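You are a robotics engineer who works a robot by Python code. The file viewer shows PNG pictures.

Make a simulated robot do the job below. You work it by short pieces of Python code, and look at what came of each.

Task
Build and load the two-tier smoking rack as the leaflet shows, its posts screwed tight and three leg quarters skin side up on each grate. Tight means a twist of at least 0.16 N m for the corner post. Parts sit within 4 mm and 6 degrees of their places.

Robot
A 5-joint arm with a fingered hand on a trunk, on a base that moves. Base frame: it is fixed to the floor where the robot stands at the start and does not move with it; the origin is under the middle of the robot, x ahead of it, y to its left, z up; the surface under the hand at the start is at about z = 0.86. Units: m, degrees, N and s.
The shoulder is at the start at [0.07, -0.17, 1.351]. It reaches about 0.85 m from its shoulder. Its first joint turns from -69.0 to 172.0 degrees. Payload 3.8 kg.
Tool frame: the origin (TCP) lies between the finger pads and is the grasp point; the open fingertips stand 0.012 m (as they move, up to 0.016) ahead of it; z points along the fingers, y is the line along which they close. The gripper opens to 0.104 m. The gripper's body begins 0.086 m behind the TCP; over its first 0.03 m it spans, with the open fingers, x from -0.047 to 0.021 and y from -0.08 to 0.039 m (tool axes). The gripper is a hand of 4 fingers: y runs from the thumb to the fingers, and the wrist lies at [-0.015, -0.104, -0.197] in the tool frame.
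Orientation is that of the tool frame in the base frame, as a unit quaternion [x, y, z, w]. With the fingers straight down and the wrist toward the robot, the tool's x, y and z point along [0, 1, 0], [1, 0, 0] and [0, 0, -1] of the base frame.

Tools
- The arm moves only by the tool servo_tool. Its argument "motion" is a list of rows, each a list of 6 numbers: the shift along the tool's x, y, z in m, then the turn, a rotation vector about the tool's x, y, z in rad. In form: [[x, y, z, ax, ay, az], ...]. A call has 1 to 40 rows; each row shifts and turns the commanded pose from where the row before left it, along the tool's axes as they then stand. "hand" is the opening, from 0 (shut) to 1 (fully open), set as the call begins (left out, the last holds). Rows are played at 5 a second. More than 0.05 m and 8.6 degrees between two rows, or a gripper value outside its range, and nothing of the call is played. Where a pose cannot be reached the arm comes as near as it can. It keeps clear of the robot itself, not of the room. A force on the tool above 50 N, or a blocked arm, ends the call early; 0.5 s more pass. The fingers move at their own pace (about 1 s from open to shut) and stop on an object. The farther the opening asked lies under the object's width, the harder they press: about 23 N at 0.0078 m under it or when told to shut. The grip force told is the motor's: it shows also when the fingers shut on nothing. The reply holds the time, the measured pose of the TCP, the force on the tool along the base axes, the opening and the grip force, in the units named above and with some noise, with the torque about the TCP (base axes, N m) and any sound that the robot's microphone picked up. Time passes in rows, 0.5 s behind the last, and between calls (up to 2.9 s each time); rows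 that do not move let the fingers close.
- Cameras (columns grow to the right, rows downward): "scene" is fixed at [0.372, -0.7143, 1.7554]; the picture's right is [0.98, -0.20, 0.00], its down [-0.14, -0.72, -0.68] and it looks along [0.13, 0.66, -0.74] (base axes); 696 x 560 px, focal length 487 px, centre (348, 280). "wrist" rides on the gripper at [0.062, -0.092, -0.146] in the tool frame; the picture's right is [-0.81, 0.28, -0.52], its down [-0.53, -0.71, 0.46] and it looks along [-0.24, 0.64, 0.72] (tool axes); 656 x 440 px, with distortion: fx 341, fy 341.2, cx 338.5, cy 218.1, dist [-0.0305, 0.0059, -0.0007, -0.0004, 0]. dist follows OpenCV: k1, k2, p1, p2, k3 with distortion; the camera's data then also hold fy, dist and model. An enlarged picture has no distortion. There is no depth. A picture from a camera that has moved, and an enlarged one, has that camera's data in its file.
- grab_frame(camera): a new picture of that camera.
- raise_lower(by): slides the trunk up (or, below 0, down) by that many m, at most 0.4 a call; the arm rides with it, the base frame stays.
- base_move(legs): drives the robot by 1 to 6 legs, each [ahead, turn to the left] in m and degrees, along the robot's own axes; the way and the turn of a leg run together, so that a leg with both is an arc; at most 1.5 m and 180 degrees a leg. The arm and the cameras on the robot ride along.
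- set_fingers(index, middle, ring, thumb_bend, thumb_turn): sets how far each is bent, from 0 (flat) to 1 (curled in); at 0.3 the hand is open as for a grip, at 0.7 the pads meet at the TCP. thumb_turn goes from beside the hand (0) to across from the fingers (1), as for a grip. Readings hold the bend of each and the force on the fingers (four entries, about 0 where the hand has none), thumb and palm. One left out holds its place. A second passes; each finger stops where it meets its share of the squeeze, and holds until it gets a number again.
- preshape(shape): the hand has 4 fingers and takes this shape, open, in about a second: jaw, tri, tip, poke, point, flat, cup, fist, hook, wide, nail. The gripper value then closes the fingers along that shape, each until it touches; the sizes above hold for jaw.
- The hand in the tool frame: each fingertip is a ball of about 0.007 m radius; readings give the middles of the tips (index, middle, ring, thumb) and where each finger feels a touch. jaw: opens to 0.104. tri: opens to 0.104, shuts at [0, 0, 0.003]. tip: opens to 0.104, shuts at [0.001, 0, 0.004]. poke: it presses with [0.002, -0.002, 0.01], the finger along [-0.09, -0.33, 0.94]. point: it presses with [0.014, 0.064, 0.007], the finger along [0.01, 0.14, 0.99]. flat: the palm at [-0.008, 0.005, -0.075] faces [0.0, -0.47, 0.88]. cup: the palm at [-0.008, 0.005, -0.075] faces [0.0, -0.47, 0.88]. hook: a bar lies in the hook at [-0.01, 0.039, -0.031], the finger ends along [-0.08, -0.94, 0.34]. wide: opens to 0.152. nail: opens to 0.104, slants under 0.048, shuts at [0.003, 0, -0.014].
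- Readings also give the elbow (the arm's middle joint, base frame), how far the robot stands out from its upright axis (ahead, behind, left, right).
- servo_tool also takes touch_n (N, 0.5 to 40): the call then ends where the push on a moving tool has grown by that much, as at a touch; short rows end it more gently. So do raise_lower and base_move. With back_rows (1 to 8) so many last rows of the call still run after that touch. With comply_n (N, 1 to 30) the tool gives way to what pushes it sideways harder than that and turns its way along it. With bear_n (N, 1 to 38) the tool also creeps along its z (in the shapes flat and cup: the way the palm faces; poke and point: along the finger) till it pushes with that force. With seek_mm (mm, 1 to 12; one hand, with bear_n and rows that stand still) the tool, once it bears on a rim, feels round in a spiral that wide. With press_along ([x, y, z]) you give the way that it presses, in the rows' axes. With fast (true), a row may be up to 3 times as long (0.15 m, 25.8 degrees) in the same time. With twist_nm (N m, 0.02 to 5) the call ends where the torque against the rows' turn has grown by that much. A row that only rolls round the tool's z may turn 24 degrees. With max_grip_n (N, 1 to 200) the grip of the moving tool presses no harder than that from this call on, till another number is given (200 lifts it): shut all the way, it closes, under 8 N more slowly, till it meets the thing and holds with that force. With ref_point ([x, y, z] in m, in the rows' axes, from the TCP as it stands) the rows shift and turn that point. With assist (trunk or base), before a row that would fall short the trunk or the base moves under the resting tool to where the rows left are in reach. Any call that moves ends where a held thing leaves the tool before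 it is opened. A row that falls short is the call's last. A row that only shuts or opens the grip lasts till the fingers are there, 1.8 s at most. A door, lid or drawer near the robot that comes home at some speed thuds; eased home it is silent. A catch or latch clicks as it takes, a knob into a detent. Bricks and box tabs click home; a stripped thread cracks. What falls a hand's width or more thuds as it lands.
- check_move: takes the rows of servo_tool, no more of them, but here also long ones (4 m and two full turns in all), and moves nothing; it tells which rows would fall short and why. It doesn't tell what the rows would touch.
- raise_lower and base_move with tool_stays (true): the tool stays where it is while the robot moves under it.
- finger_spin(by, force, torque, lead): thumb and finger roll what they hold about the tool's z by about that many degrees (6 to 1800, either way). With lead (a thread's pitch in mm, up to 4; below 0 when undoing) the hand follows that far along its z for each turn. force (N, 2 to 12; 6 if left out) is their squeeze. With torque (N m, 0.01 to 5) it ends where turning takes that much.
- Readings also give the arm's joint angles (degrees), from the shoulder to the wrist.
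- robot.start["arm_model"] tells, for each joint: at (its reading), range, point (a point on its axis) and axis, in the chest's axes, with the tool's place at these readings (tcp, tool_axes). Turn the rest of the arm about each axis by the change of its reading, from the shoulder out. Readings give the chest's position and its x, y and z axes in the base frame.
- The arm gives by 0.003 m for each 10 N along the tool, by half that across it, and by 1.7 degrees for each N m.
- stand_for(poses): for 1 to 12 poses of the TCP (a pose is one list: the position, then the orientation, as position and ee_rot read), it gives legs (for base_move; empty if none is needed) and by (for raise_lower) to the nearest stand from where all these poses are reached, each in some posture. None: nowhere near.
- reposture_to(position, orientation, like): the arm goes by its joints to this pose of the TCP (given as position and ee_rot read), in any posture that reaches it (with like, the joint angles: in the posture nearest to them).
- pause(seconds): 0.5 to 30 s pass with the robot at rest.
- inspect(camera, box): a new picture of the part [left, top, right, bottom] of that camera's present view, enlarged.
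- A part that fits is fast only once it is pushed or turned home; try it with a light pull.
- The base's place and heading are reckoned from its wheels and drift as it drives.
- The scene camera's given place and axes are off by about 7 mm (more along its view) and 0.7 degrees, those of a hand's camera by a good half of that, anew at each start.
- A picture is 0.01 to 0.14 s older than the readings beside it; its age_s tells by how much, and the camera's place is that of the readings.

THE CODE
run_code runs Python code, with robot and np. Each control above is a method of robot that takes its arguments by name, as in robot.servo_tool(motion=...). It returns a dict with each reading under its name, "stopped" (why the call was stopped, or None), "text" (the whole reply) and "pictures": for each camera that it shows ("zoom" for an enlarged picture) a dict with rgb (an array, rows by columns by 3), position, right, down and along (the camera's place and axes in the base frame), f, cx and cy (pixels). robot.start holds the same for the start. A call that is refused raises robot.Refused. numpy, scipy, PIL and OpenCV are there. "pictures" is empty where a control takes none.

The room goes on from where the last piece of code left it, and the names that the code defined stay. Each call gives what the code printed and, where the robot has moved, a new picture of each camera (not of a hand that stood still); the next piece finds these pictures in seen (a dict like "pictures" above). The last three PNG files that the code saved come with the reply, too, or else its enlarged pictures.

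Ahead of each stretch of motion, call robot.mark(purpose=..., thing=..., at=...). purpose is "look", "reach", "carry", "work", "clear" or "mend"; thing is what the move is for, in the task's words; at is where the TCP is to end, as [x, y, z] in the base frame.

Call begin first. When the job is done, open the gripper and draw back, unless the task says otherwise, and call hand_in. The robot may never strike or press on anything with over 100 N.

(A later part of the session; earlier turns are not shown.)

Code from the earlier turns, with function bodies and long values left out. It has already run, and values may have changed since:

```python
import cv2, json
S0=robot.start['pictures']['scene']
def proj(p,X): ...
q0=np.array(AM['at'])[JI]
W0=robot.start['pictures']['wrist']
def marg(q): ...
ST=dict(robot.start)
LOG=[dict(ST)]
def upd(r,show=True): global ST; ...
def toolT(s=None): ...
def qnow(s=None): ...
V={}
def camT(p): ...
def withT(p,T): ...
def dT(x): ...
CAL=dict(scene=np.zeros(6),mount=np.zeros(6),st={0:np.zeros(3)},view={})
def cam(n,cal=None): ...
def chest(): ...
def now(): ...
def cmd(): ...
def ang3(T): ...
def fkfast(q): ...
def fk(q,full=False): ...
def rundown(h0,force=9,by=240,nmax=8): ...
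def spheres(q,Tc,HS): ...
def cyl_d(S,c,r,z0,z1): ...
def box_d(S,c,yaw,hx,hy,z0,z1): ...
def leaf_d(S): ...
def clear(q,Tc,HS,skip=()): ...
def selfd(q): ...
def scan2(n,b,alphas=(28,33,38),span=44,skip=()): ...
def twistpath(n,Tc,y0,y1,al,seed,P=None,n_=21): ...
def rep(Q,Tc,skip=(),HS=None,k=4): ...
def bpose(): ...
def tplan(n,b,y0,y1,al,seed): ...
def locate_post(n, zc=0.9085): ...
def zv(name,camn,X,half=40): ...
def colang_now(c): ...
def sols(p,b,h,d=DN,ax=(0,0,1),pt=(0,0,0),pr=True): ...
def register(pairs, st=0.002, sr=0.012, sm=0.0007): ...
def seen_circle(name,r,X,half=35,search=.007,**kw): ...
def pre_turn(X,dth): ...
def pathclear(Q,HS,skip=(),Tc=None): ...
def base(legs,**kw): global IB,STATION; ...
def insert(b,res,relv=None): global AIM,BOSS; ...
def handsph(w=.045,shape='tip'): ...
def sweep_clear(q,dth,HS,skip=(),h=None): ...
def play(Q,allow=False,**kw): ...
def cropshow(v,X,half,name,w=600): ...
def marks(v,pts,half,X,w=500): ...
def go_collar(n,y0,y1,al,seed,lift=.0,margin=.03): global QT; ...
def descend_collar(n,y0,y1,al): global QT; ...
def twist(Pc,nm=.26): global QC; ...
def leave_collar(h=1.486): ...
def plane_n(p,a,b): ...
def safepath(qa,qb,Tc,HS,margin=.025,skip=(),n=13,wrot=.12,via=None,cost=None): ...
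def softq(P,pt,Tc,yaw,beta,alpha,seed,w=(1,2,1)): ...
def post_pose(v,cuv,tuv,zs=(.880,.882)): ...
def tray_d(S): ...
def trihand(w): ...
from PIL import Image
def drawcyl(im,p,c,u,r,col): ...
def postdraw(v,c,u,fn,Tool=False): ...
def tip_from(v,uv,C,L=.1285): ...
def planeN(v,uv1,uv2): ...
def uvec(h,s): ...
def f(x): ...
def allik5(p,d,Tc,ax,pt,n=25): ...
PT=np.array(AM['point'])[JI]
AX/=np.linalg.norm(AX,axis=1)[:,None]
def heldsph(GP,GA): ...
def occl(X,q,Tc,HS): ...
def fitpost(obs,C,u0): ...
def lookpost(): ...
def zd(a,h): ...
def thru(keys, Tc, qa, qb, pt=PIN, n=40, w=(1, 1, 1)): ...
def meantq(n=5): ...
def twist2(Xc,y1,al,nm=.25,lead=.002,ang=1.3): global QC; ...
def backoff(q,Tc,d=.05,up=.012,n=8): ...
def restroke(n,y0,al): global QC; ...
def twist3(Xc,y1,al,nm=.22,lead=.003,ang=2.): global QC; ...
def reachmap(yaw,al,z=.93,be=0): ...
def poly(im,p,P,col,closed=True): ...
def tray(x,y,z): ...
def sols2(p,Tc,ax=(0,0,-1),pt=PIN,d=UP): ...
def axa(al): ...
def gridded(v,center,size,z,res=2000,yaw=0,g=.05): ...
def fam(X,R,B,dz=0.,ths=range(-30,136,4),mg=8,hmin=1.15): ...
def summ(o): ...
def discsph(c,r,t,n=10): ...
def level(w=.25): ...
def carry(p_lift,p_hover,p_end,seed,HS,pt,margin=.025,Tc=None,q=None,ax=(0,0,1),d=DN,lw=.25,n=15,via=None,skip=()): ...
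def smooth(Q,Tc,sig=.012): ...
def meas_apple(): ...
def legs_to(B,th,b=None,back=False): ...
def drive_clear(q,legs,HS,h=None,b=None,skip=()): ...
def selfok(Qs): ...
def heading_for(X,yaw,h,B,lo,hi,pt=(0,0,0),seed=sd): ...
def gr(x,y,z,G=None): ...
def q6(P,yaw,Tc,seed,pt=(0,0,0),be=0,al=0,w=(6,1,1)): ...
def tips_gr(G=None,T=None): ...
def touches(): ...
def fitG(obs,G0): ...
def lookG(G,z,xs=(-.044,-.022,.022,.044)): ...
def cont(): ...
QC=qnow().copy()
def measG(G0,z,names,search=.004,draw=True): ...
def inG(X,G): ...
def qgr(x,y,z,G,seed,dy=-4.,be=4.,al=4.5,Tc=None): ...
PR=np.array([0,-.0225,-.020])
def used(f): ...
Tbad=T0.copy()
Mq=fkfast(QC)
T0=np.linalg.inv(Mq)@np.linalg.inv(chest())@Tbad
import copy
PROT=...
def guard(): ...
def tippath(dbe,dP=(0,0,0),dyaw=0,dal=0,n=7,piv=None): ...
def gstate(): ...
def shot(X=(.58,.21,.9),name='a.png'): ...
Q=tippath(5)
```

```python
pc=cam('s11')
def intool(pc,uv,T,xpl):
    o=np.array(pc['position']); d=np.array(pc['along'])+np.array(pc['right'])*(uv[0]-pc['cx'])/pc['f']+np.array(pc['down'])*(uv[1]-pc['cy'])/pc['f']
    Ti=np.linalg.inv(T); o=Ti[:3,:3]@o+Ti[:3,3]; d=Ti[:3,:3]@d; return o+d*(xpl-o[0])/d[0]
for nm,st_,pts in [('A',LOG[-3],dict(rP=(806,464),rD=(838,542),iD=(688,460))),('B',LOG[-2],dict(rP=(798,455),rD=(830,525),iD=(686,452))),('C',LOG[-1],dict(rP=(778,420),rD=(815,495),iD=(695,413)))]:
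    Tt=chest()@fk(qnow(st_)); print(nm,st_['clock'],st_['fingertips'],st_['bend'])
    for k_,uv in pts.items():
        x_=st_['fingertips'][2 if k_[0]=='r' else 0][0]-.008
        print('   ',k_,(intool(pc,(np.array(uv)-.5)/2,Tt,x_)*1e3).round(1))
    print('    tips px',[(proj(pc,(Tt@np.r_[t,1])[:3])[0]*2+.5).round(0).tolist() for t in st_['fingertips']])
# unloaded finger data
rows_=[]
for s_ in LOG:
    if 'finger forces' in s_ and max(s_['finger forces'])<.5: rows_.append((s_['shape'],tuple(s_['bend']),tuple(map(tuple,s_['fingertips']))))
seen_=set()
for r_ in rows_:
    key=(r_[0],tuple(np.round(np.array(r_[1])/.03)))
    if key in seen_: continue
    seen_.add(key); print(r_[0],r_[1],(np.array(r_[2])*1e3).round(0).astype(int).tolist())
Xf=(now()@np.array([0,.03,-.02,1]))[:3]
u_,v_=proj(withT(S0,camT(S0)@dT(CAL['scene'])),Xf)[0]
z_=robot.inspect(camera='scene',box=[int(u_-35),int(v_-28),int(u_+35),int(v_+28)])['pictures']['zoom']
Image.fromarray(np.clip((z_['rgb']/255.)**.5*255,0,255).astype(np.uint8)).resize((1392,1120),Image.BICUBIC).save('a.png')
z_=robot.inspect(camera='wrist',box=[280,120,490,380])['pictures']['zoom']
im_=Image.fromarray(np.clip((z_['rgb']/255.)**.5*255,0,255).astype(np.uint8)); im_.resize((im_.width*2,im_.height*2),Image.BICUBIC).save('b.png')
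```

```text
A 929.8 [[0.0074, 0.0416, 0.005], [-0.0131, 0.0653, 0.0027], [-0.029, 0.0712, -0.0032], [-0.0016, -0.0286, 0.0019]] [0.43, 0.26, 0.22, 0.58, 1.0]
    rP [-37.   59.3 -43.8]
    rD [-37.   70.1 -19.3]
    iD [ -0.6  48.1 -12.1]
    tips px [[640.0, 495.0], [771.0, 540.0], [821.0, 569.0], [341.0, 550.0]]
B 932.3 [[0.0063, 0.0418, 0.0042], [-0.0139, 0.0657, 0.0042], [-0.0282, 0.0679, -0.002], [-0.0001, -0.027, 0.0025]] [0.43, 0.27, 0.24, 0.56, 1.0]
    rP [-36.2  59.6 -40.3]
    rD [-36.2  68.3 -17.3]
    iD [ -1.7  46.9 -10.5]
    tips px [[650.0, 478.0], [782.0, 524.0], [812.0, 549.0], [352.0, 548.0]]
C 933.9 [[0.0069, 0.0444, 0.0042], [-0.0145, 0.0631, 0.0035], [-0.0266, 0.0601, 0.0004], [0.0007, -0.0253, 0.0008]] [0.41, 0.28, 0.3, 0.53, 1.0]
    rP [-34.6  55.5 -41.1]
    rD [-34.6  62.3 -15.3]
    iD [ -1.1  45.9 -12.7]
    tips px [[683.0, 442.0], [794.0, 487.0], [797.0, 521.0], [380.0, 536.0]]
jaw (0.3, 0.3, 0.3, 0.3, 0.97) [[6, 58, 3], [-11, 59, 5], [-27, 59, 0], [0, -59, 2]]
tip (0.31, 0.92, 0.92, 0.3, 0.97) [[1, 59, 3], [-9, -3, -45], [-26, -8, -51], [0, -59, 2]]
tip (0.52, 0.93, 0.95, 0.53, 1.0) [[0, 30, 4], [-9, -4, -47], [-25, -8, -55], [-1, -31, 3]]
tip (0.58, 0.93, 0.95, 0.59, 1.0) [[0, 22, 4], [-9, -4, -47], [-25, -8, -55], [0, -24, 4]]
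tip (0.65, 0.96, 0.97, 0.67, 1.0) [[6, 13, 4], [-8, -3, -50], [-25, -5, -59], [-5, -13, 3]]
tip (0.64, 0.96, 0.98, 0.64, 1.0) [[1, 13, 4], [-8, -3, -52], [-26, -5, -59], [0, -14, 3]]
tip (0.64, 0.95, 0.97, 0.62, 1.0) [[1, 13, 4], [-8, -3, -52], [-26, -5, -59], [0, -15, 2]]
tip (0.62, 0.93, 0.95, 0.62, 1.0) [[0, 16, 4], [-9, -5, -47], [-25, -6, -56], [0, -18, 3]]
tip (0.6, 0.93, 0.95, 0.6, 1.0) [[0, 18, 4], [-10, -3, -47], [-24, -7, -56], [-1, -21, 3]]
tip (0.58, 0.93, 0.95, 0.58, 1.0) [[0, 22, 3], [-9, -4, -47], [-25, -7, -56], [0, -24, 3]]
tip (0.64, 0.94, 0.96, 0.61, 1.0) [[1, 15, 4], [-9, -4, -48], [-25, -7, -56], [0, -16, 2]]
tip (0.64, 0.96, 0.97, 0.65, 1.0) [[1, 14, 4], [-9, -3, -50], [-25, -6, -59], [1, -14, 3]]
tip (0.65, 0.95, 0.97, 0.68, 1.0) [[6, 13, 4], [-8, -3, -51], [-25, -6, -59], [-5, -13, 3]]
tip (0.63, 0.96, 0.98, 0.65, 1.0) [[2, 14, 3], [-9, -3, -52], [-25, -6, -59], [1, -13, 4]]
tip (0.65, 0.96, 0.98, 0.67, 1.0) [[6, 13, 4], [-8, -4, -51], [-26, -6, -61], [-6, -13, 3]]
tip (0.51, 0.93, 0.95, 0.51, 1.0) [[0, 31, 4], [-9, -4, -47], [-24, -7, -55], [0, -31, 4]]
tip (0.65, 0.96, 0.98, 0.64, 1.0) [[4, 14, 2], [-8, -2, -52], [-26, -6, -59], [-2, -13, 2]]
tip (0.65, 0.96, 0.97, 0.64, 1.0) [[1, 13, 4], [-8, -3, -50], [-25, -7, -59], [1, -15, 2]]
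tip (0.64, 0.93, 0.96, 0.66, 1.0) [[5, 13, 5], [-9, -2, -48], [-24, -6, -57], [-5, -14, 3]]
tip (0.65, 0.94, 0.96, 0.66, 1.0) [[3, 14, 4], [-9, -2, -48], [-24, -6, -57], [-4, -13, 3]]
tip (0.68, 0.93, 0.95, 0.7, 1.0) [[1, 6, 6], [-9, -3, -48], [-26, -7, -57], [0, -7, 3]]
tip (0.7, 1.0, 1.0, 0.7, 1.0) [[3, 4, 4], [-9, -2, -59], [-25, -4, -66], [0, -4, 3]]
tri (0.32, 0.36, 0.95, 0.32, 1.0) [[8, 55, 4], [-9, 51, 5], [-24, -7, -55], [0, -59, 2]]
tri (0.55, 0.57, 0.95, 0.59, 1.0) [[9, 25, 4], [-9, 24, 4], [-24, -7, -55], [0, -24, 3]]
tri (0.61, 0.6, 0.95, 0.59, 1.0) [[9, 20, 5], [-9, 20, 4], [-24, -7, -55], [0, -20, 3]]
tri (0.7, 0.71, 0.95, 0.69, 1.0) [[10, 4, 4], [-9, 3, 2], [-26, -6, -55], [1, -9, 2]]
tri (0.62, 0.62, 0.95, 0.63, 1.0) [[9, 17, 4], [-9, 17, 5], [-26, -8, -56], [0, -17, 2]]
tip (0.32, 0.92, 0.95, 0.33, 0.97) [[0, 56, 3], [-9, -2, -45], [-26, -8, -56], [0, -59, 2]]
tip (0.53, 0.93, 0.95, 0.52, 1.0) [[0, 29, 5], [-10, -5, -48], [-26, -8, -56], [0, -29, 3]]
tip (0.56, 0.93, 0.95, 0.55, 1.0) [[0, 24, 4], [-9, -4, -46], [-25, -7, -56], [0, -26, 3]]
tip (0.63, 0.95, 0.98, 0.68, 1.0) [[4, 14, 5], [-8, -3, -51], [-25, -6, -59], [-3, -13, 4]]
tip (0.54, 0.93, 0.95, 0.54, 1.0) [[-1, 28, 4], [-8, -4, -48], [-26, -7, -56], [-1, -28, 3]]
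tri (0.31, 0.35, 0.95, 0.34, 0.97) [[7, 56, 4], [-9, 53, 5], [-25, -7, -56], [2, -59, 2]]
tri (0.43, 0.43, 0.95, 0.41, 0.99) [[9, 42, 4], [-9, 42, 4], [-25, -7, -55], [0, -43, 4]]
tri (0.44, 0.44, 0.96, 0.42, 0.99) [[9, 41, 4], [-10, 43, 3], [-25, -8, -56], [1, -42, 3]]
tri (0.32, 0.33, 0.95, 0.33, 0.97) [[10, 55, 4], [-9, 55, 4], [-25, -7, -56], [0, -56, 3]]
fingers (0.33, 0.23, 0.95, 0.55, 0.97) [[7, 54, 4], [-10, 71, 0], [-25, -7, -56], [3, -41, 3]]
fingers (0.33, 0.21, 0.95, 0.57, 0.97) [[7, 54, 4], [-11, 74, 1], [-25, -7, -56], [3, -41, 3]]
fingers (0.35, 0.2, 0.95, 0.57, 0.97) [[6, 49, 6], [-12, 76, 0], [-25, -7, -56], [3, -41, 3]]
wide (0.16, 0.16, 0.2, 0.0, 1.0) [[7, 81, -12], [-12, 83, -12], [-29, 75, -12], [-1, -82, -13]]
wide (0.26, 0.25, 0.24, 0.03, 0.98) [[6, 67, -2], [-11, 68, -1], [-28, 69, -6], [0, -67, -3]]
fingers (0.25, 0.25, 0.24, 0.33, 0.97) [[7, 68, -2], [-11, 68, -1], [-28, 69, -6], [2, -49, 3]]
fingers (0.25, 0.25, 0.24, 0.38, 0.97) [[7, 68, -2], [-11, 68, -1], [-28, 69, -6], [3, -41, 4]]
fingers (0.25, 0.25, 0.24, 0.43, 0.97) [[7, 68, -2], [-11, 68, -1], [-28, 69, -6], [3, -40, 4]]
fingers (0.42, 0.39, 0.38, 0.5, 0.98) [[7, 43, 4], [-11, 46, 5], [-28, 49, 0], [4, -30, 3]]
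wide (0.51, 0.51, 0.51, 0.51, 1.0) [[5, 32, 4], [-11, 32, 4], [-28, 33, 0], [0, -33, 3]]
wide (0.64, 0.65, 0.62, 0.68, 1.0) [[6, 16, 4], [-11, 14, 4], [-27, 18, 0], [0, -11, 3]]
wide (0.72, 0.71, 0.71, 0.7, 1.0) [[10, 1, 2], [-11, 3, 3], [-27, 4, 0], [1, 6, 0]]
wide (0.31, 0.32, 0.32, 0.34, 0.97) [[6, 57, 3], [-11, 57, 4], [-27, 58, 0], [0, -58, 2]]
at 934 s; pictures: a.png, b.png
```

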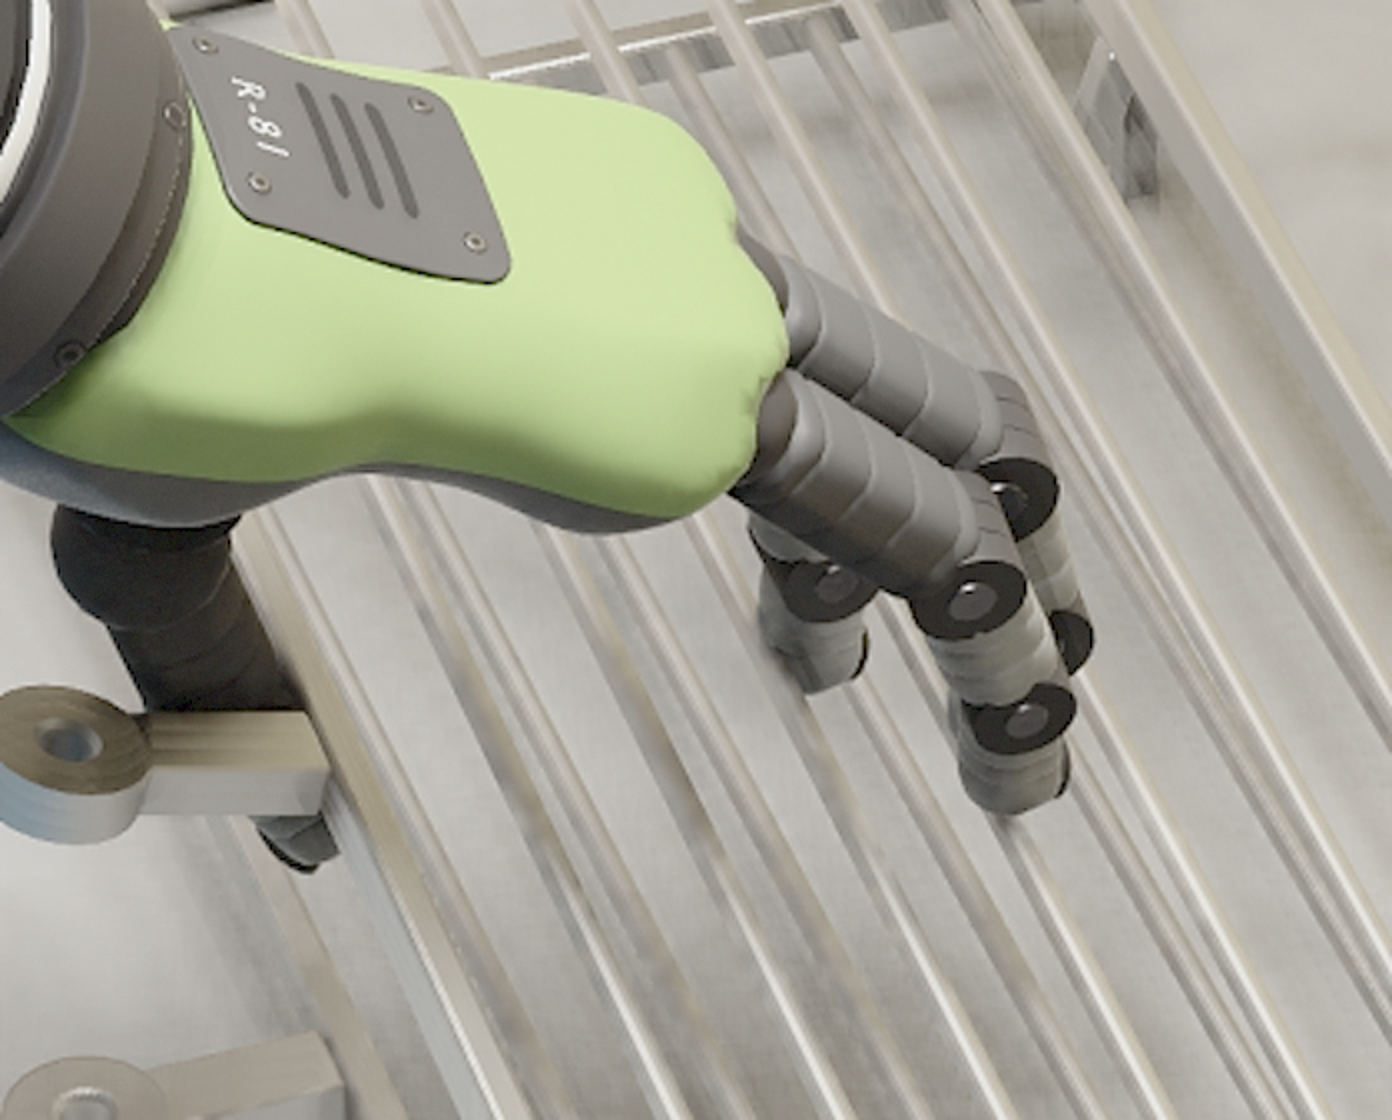

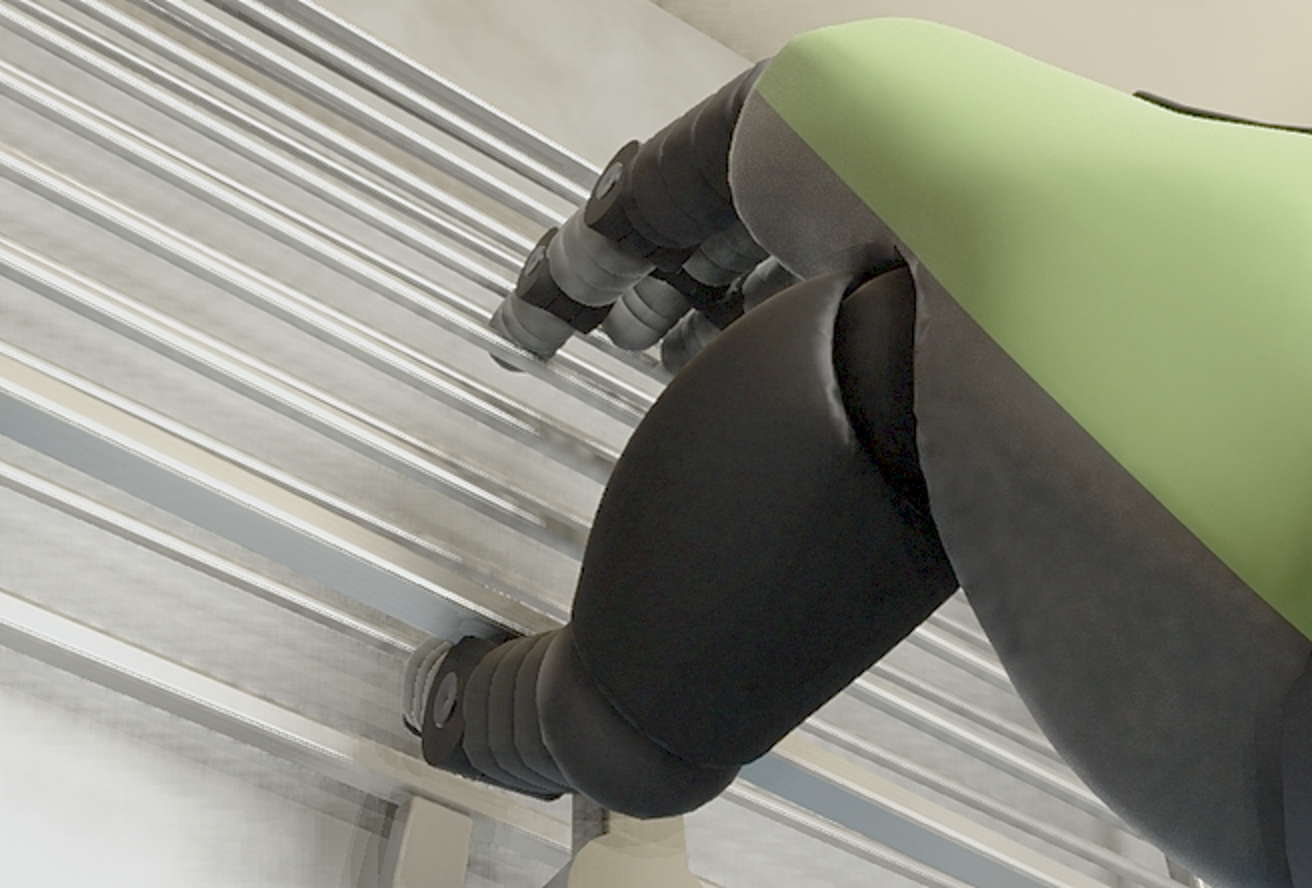

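```python
pz=dict(z_); pz['cx']-=.5; pz['cy']-=.5
Tt=toolT()
for k_,uv,x_ in [('thumb IP',(446,700),.009),('idx PIP',(610,180),.015),('idx DIP',(533,262),.0145)]:
    print(k_,(intool(pz,(np.array(uv)-.5)/2,Tt,x_)*1e3).round(1))
print([(proj(pz,(Tt@np.r_[t,1])[:3])[0]*2+.5).round(0).tolist() for t in ST['fingertips']])
L_=[]
for k_,v_ in V.items():
    if v_.get('cam')=='wrist' and 'st' in v_ and v_['f']<400: L_.append((k_,v_['st']['shape'],v_['st']['fingertips'][0],v_['st']['fingertips'][3]))
for l_ in L_: print(l_)
```

```text
thumb IP [  9.  -36.2 -25.8]
idx PIP [ 15.   46.6 -37.3]
idx DIP [ 14.5  44.5 -15.1]
[[509.0, 338.0], [624.0, 326.0], [679.0, 362.0], [427.0, 698.0]]
('wNow', 'fingers', [0.0074, 0.0416, 0.005], [-0.0016, -0.0286, 0.0019])
at 934 s; pictures: none, as the robot has not moved
```

```python
for k_,v_ in V.items():
    if v_.get('cam')=='wrist' and 'st' in v_: print(k_,v_['rgb'].shape,round(v_['f']),v_['st']['shape'],v_['st']['fingertips'][0],v_['st']['fingertips'][3],max(v_['st']['finger forces']))
print(W0['rgb'].shape,W0['f'])
```

```text
w0 (1856, 2720, 3) 1364 jaw [0.0063, 0.0579, 0.0032] [-0.0003, -0.0586, 0.0016] 0.1
w1 (1856, 2720, 3) 1364 jaw [0.0063, 0.0579, 0.0032] [-0.0003, -0.0586, 0.0016] 0.1
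w2 (1392, 2040, 3) 1023 jaw [0.0063, 0.0579, 0.0032] [-0.0003, -0.0586, 0.0016] 0.1
w3 (1392, 2040, 3) 1023 tip [-0.0001, 0.0296, 0.0043] [-0.0006, -0.0311, 0.0026] 0.1
w4 (1392, 2040, 3) 1023 tip [-0.0001, 0.0296, 0.0043] [-0.0006, -0.0311, 0.0026] 0.1
w5 (1056, 1296, 3) 1364 tip [0.0002, 0.022, 0.0039] [0.0003, -0.024, 0.0037] 0.1
w6 (1056, 1296, 3) 1364 tip [0.0009, 0.0101, 0.0039] [0.0004, -0.0099, 0.0034] 11.2
w7 (444, 656, 3) 1859 tip [0.0009, 0.0101, 0.0039] [0.0004, -0.0099, 0.0034] 10.9
w8 (444, 656, 3) 1859 tip [0.0009, 0.0101, 0.0039] [0.0011, -0.0105, 0.0027] 12.4
w9 (444, 656, 3) 1861 tip [0.0057, 0.0126, 0.0038] [-0.0051, -0.0132, 0.0032] 0.1
w10 (444, 656, 3) 1352 tip [-0.0002, 0.0185, 0.0037] [-0.0006, -0.021, 0.0031] 0.1
wt (444, 656, 3) 1934 fingers [0.0066, 0.0427, 0.0036] [0.0044, -0.0302, 0.0031] 0.1
wh (444, 656, 3) 1652 tip [0.0033, 0.0044, 0.0044] [-0.0001, -0.0045, 0.0029] 0.1
w11 (852, 1392, 3) 1023 tip [0.0004, 0.0308, 0.0042] [0.0002, -0.0312, 0.0035] 0.1
w12 (972, 1392, 3) 1023 tip [0.001, 0.0135, 0.0043] [0.0008, -0.0145, 0.0028] 0.1
w13 (1392, 1092, 3) 1023 tip [0.0033, 0.0044, 0.0044] [-0.0001, -0.0045, 0.0029] 0.1
w14 (896, 1296, 3) 1364 tip [-0.0005, 0.0162, 0.0041] [-0.0002, -0.0191, 0.0021] 22.1
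w15 (1136, 1536, 3) 1364 tip [-0.0004, 0.0245, 0.004] [0.0004, -0.0262, 0.0029] 0.1
wa (1392, 2040, 3) 1023 fingers [0.0066, 0.0427, 0.0036] [0.0044, -0.0302, 0.0031] 0.1
wg0 (928, 1360, 3) 682 tip [-0.0005, 0.0162, 0.0041] [-0.0011, -0.0195, 0.003] 21.9
wg1 (928, 1360, 3) 682 tip [-0.0005, 0.0162, 0.0041] [0.0023, -0.0201, 0.0028] 21.7
wg2 (928, 1360, 3) 682 tip [-0.0005, 0.0162, 0.0041] [0.0011, -0.0192, 0.0027] 22.0
wg3 (928, 1360, 3) 682 tip [-0.0005, 0.0162, 0.0041] [-0.0002, -0.0191, 0.0021] 22.1
wt2 (444, 656, 3) 2017 tip [-0.0005, 0.0162, 0.0041] [0.0007, -0.0194, 0.0026] 21.4
wt3 (444, 656, 3) 1494 tip [-0.0004, 0.0245, 0.004] [0.0004, -0.0262, 0.0029] 0.1
w16 (972, 1512, 3) 1023 tip [-0.0005, 0.0298, 0.0037] [0.0004, -0.031, 0.0027] 0.0
w17 (1392, 2040, 3) 1023 tri [0.0095, 0.0423, 0.0043] [0.0005, -0.0432, 0.0034] 0.1
w18 (1616, 1416, 3) 1364 tri [0.0098, 0.0289, 0.0041] [-0.0003, -0.0349, 0.0036] 8.5
wNow (464, 680, 3) 341 fingers [0.0074, 0.0416, 0.005] [-0.0016, -0.0286, 0.0019] 23.3
(440, 656, 3) 341.0
at 934 s; pictures: none, as the robot has not moved
```

```python
def sideview(pv,st_,xpl=.009,res=4000):
    Tt=toolT(st_) if 'toolT' in globals() and toolT.__code__.co_argcount else None
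    yy,zz=np.meshgrid(np.arange(-.08,.08,1/res),np.arange(-.06,.02,1/res))
    Pn=np.c_[np.full(yy.size,xpl),yy.ravel(),zz.ravel()]@Tt[:3,:3].T+Tt[:3,3]
    uv=proj(pv,Pn).reshape(*yy.shape,2).astype(np.float32)
    im=cv2.remap(np.clip((pv['rgb']/255.)**.5*255,0,255).astype(np.uint8),uv[...,0],uv[...,1],cv2.INTER_CUBIC)
    for y in np.arange(-.07,.08,.01): cv2.line(im,(int((y+.08)*res),0),(int((y+.08)*res),6 if abs(y)>.001 else 20),(255,0,0),1)
    for z in np.arange(-.05,.02,.01): cv2.line(im,(0,int((z+.06)*res)),(6 if abs(z)>.001 else 20,int((z+.06)*res)),(255,0,0),1)
    for i in (0,3):
        t=st_['fingertips'][i]; cv2.circle(im,(int((t[1]+.08)*res),int((t[2]+.06)*res)),3,(0,255,0),-1)
    return im
ims=[]
for k_ in ['w2','w17','w3','w5','w18','wa']:
    im=sideview(V[k_],V[k_]['st']); cv2.putText(im,k_,(20,30),0,.7,(255,255,0)); ims.append(im)
Image.fromarray(np.vstack([np.hstack(ims[i:i+2]) for i in (0,2,4)])).save('a.png')
```

```text
at 934 s; pictures: a.png
```

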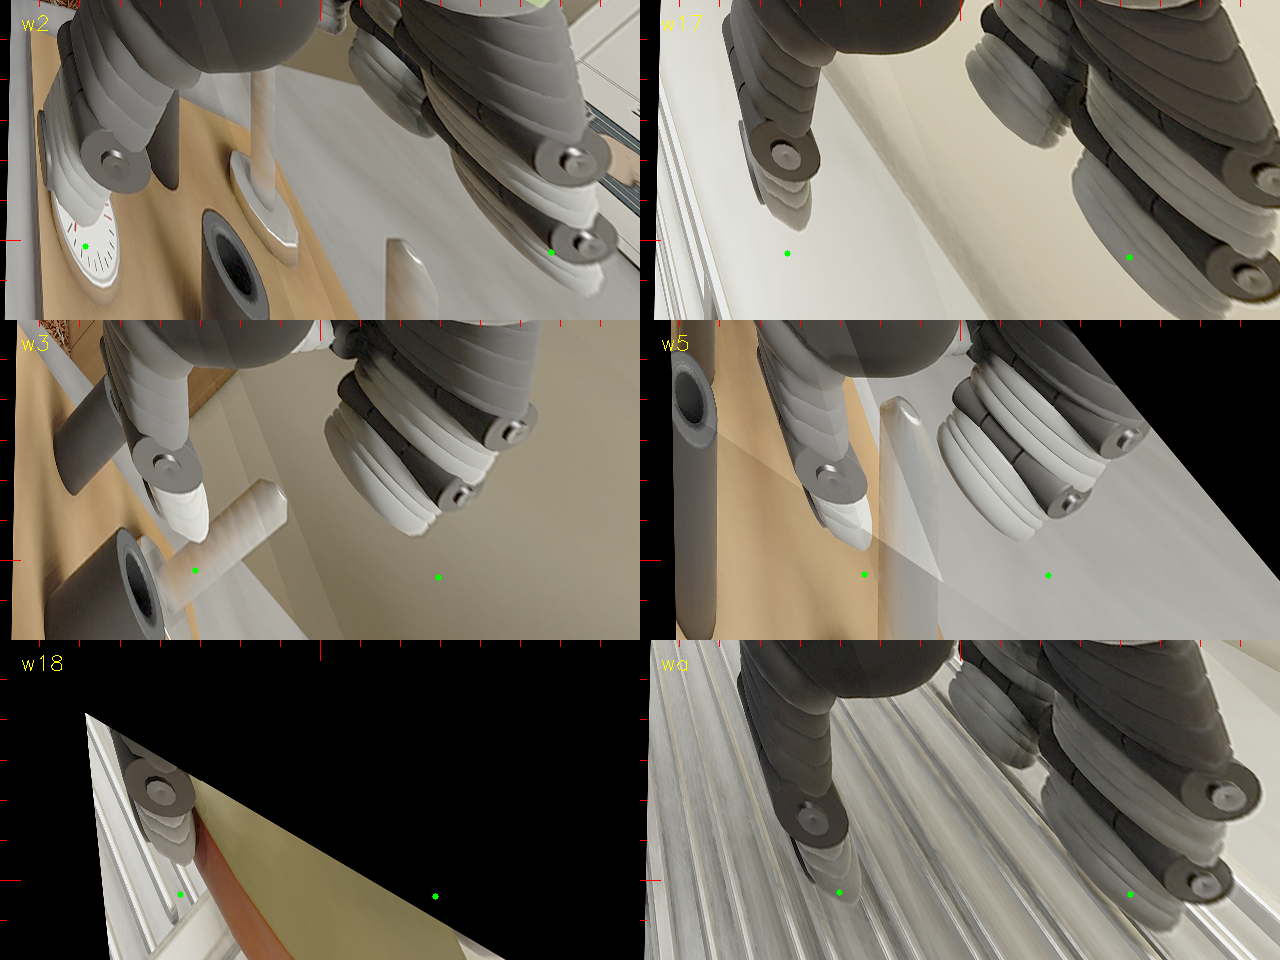

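```python
guard()
def fingers(**kw):
    r=upd(robot.set_fingers(**kw),False); print('t',r['clock'],r['stopped'],'tips',(np.array(r['fingertips'])*1e3).round(1).tolist(),'F',r['force']); gstate(); return r
robot.mark(purpose='mend',thing='grate',at=now()[:3,3].tolist())
r=fingers(middle=.43,ring=.40)
shot()
```

```text
t 934.8 None tips [[6.9, 44.4, 4.2], [-12.9, 60.7, 3.9], [-26.5, 56.7, 0.0], [0.7, -25.3, 0.8]] F [-0.5, 2.0, -0.9]
   ff [12.4, 8.0, 2.2, 0.0, 20.4, 0.1] bend [0.41, 0.29, 0.32, 0.52, 1.0] cont [[-0.4, -5.0, -2.0], [0.8, -1.1, 5.1], [-3.7, 3.0, 5.7], [-0.9, -4.3, -17.6]] F [-0.5, 2.18, -0.86] Tq [-0.13, -0.84, -0.05] ang [5.2 6.7 5.1]
at 935 s; pictures: scene, wrist, a.png
```

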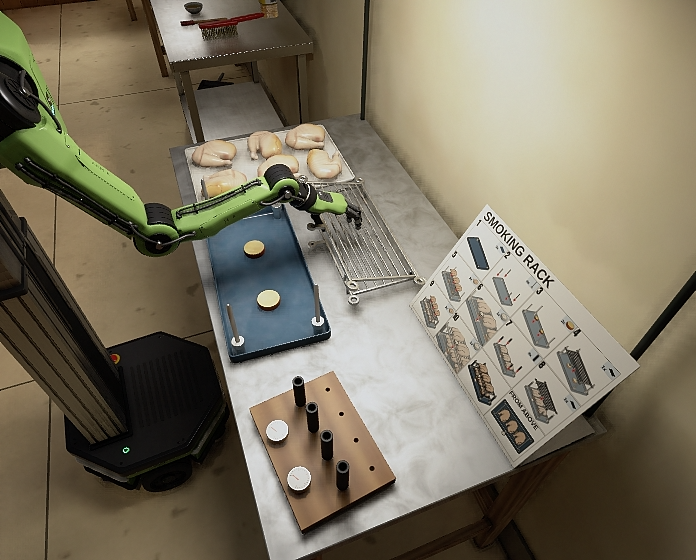

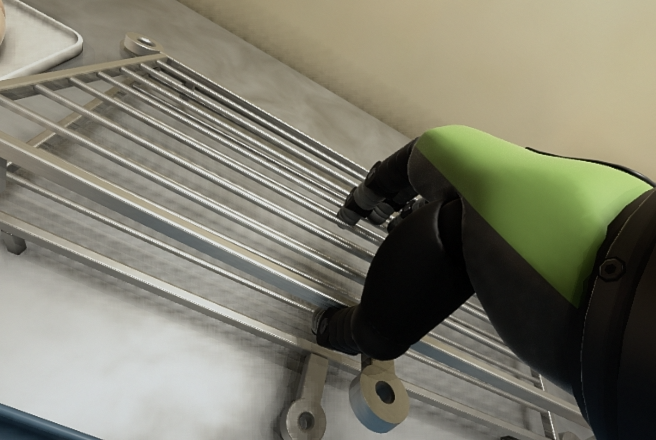

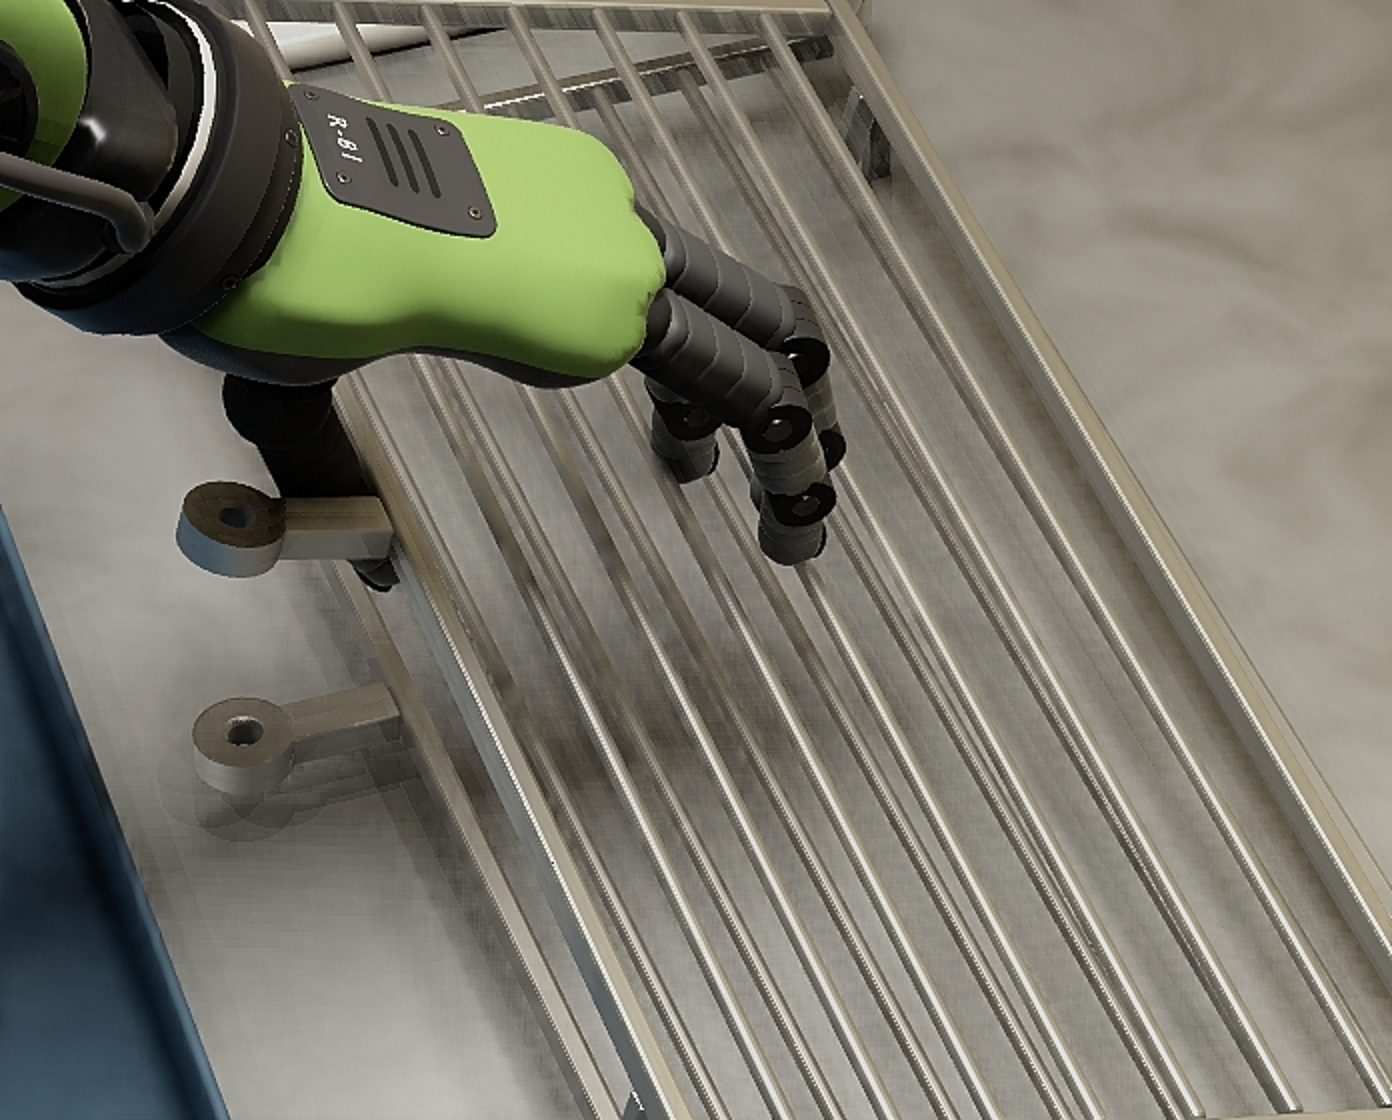

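```python
guard()
Q=tippath(2.2,n=4)
robot.mark(purpose='mend',thing='grate',at=(chest()@fk(Q[-1]))[:3,3].tolist())
r=play(Q,step=.004,ang=1.0,hold=2,free=False)
print((np.array(ST['fingertips'])*1e3).round(1).tolist()); gstate(); shot()
```

```text
end q [ 24.3   0.9  78.8 -58.8   9.1] ang [5.1 7.  5.6] tcp [0.5331 0.2136 0.9202] marg 23.9
t 936.1 stop None p [0.5396, 0.203, 0.9228] yaw 4.9 zax [ 0.136  0.105 -0.985] F [-1.2, -0.4, -2.4] Tq [-0.02, -0.48, -0.11] w 0.0532 g 19.2 q [23.3, 1.2, 0.0, 80.4, 0.0, -58.3, 8.9] chest [-0.1279, 0.224, 1.3622]
   rows 6 now [0.5318 0.21   0.9228] err [ 3.3  1.2  3.2 20.1  5.   3.9] ['mean force: [-1.29, -0.37, -2.98]', 'touch: [[0.0068, 0.0398, 0.0035], [-0.0126, 0.0578, 0.0082], -, [-0.0015, -0.0287, -0.0188]]']
[[6.9, 44.4, 4.2], [-12.4, 57.7, 3.3], [-29.1, 52.1, -0.2], [-0.1, -24.3, 1.3]]
   ff [12.0, 6.1, 0.1, 0.1, 19.4, 0.1] bend [0.41, 0.31, 0.35, 0.52, 1.0] cont [[-0.1, -4.6, -0.7], [-0.2, 0.1, 4.9], None, [-1.4, -4.4, -20.1]] F [-1.29, -0.37, -2.98] Tq [-0.02, -0.48, -0.11] ang [5.2 8.2 5.3]
at 936 s; pictures: scene, wrist, a.png
```

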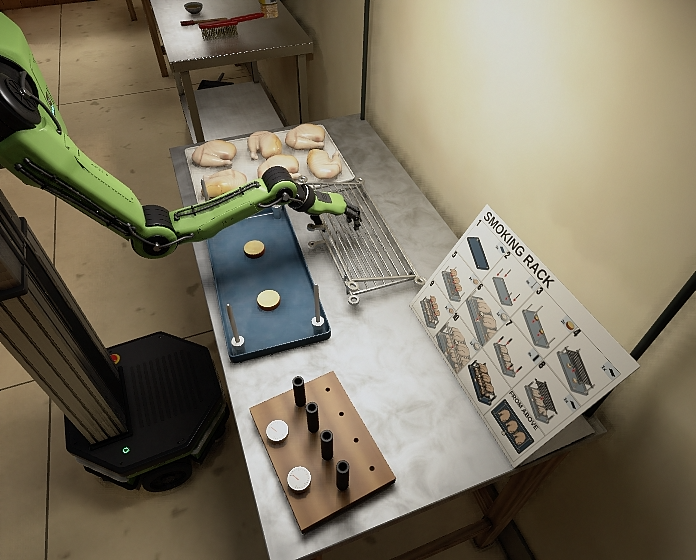

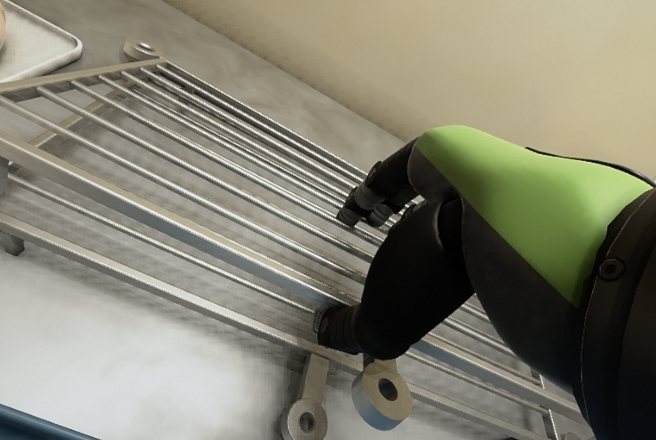

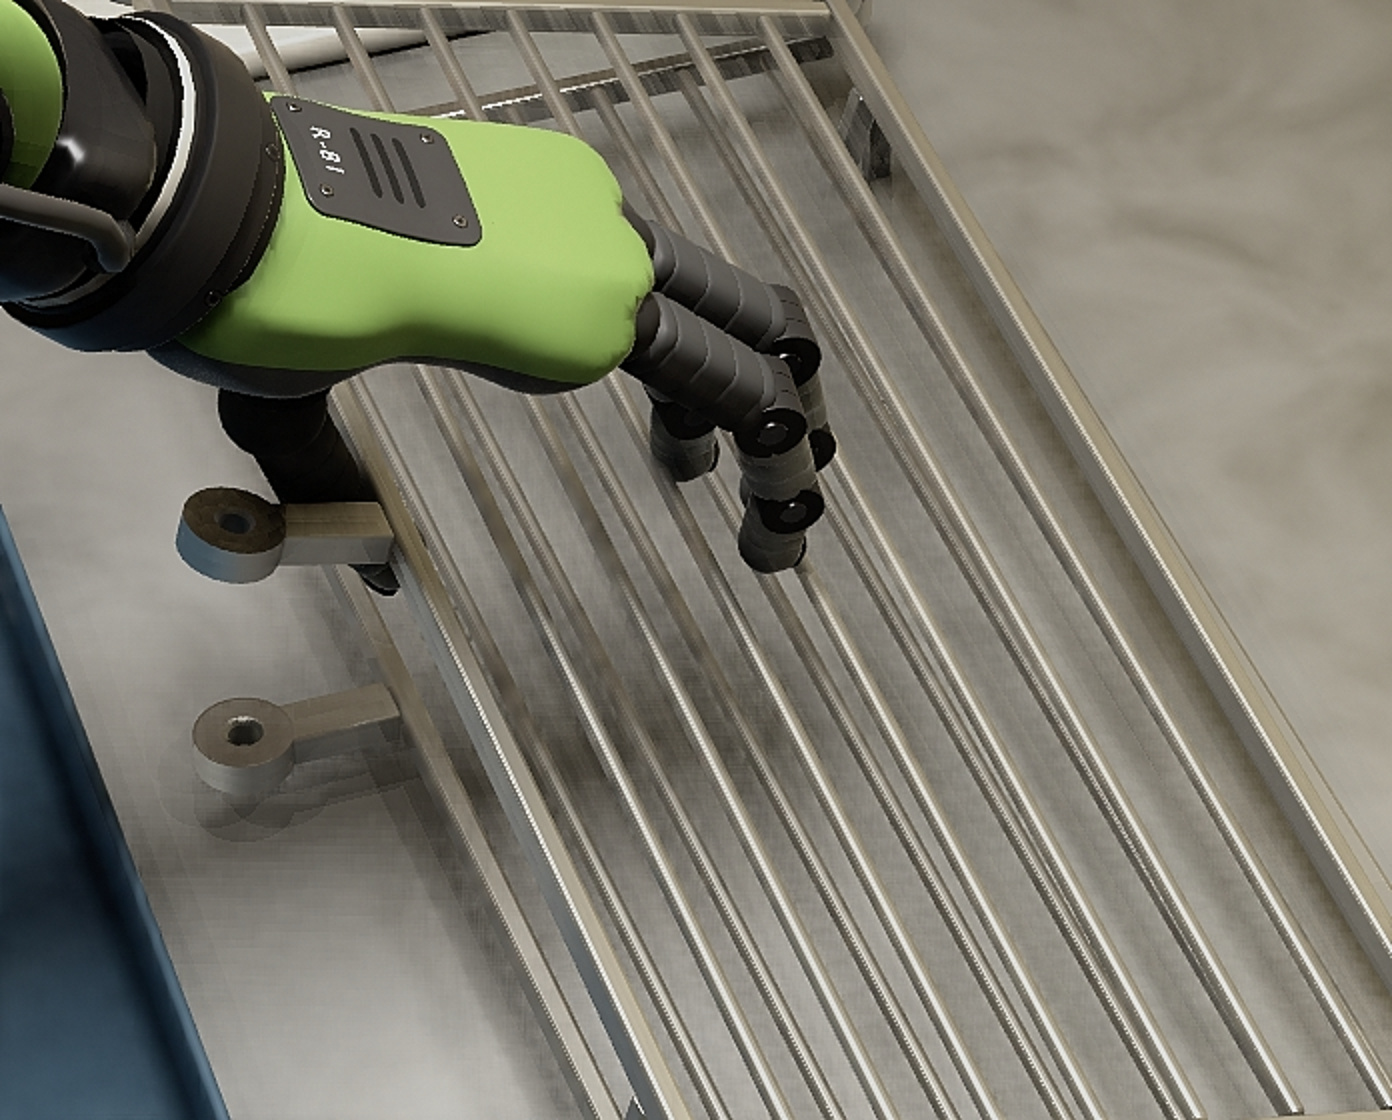

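```python
r=fingers(middle=.46,ring=.43)
shot()
```

```text
t 937.0 None tips [[7.3, 43.8, 5.0], [-11.6, 56.9, 3.8], [-28.7, 45.2, 0.1], [0.1, -24.8, 1.2]] F [0.9, -2.5, -2.7]
   ff [9.7, 8.0, 6.3, 0.0, 23.0, 0.0] bend [0.42, 0.31, 0.42, 0.52, 1.0] cont [[-0.8, -4.9, -0.8], [-1.7, 0.9, 6.9], [0.5, -5.2, 0.2], [-0.8, -5.9, -17.9]] F [-0.57, -0.68, -2.97] Tq [-0.08, -0.47, 0.01] ang [5.3 8.2 5.3]
at 937 s; pictures: scene, wrist, a.png
```

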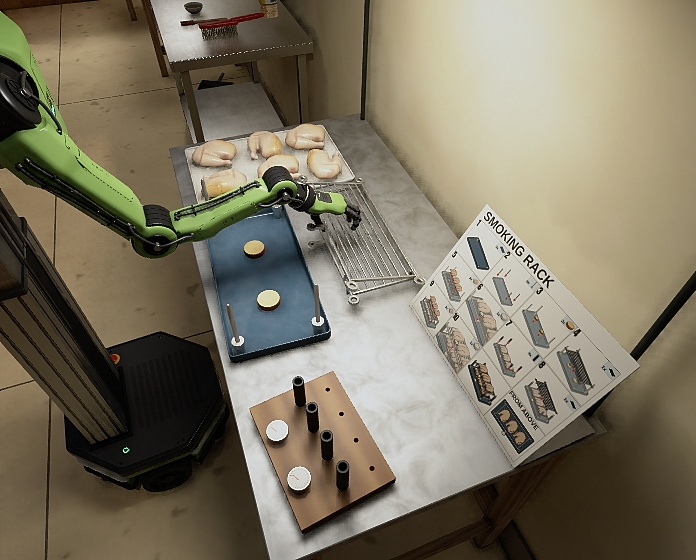

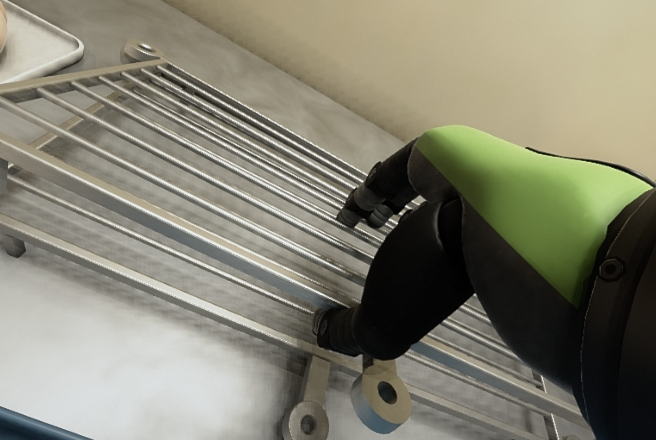

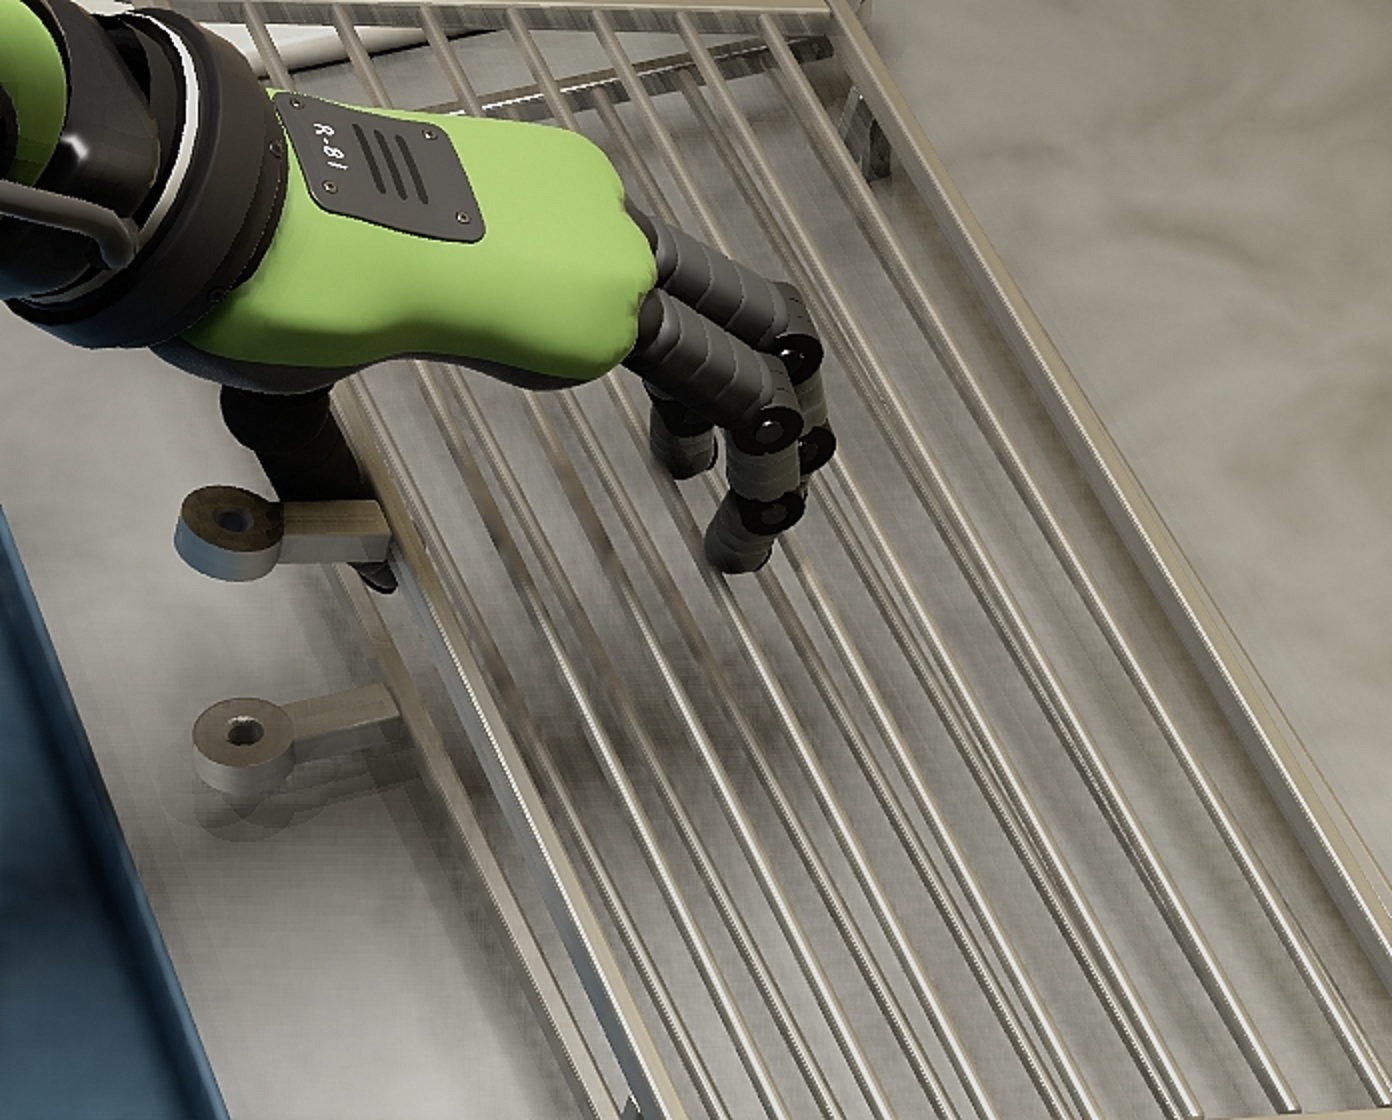

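```python
guard()
Q=tippath(1.8,n=4)
robot.mark(purpose='mend',thing='grate',at=(chest()@fk(Q[-1]))[:3,3].tolist())
r=play(Q,step=.004,ang=1.0,hold=2,free=False)
print((np.array(ST['fingertips'])*1e3).round(1).tolist()); gstate(); shot()
```

```text
end q [ 23.3   0.9  79.7 -56.9   9.1] ang [5.1 8.8 5.8] tcp [0.5336 0.2138 0.9209] marg 23.9
t 938.5 stop None p [0.5414, 0.2073, 0.9236] yaw 4.7 zax [ 0.154  0.113 -0.982] F [-1.0, -0.5, -5.7] Tq [-0.03, -0.1, -0.03] w 0.0531 g 20.2 q [22.8, 1.0, 0.0, 80.7, 0.0, -56.9, 9.1] chest [-0.1277, 0.2243, 1.3621]
   rows 5 now [0.5325 0.2126 0.9233] err [0.8 0.8 2.6 9.5 0.7 1.1] ['mean force: [-0.48, -0.25, -4.93]', 'touch: [[0.0067, 0.038, 0.0048], [-0.0154, 0.058, 0.0117], [-0.0271, 0.0385, 0.001], [-0.0009, -0.0313, -0.0181]]']
[[7.1, 42.0, 4.9], [-11.6, 56.9, 3.8], [-26.9, 45.4, -0.6], [-0.9, -26.1, 1.1]]
   ff [10.2, 9.0, 0.9, 0.0, 21.3, 0.0] bend [0.42, 0.32, 0.42, 0.52, 1.0] cont [[-0.4, -4.0, -0.1], [-3.8, 1.1, 7.9], [-0.2, -6.9, 1.6], [0.0, -5.2, -19.2]] F [-0.48, -0.25, -4.93] Tq [-0.03, -0.1, -0.03] ang [5.1 9.3 5.8]
at 938 s; pictures: scene, wrist, a.png
```

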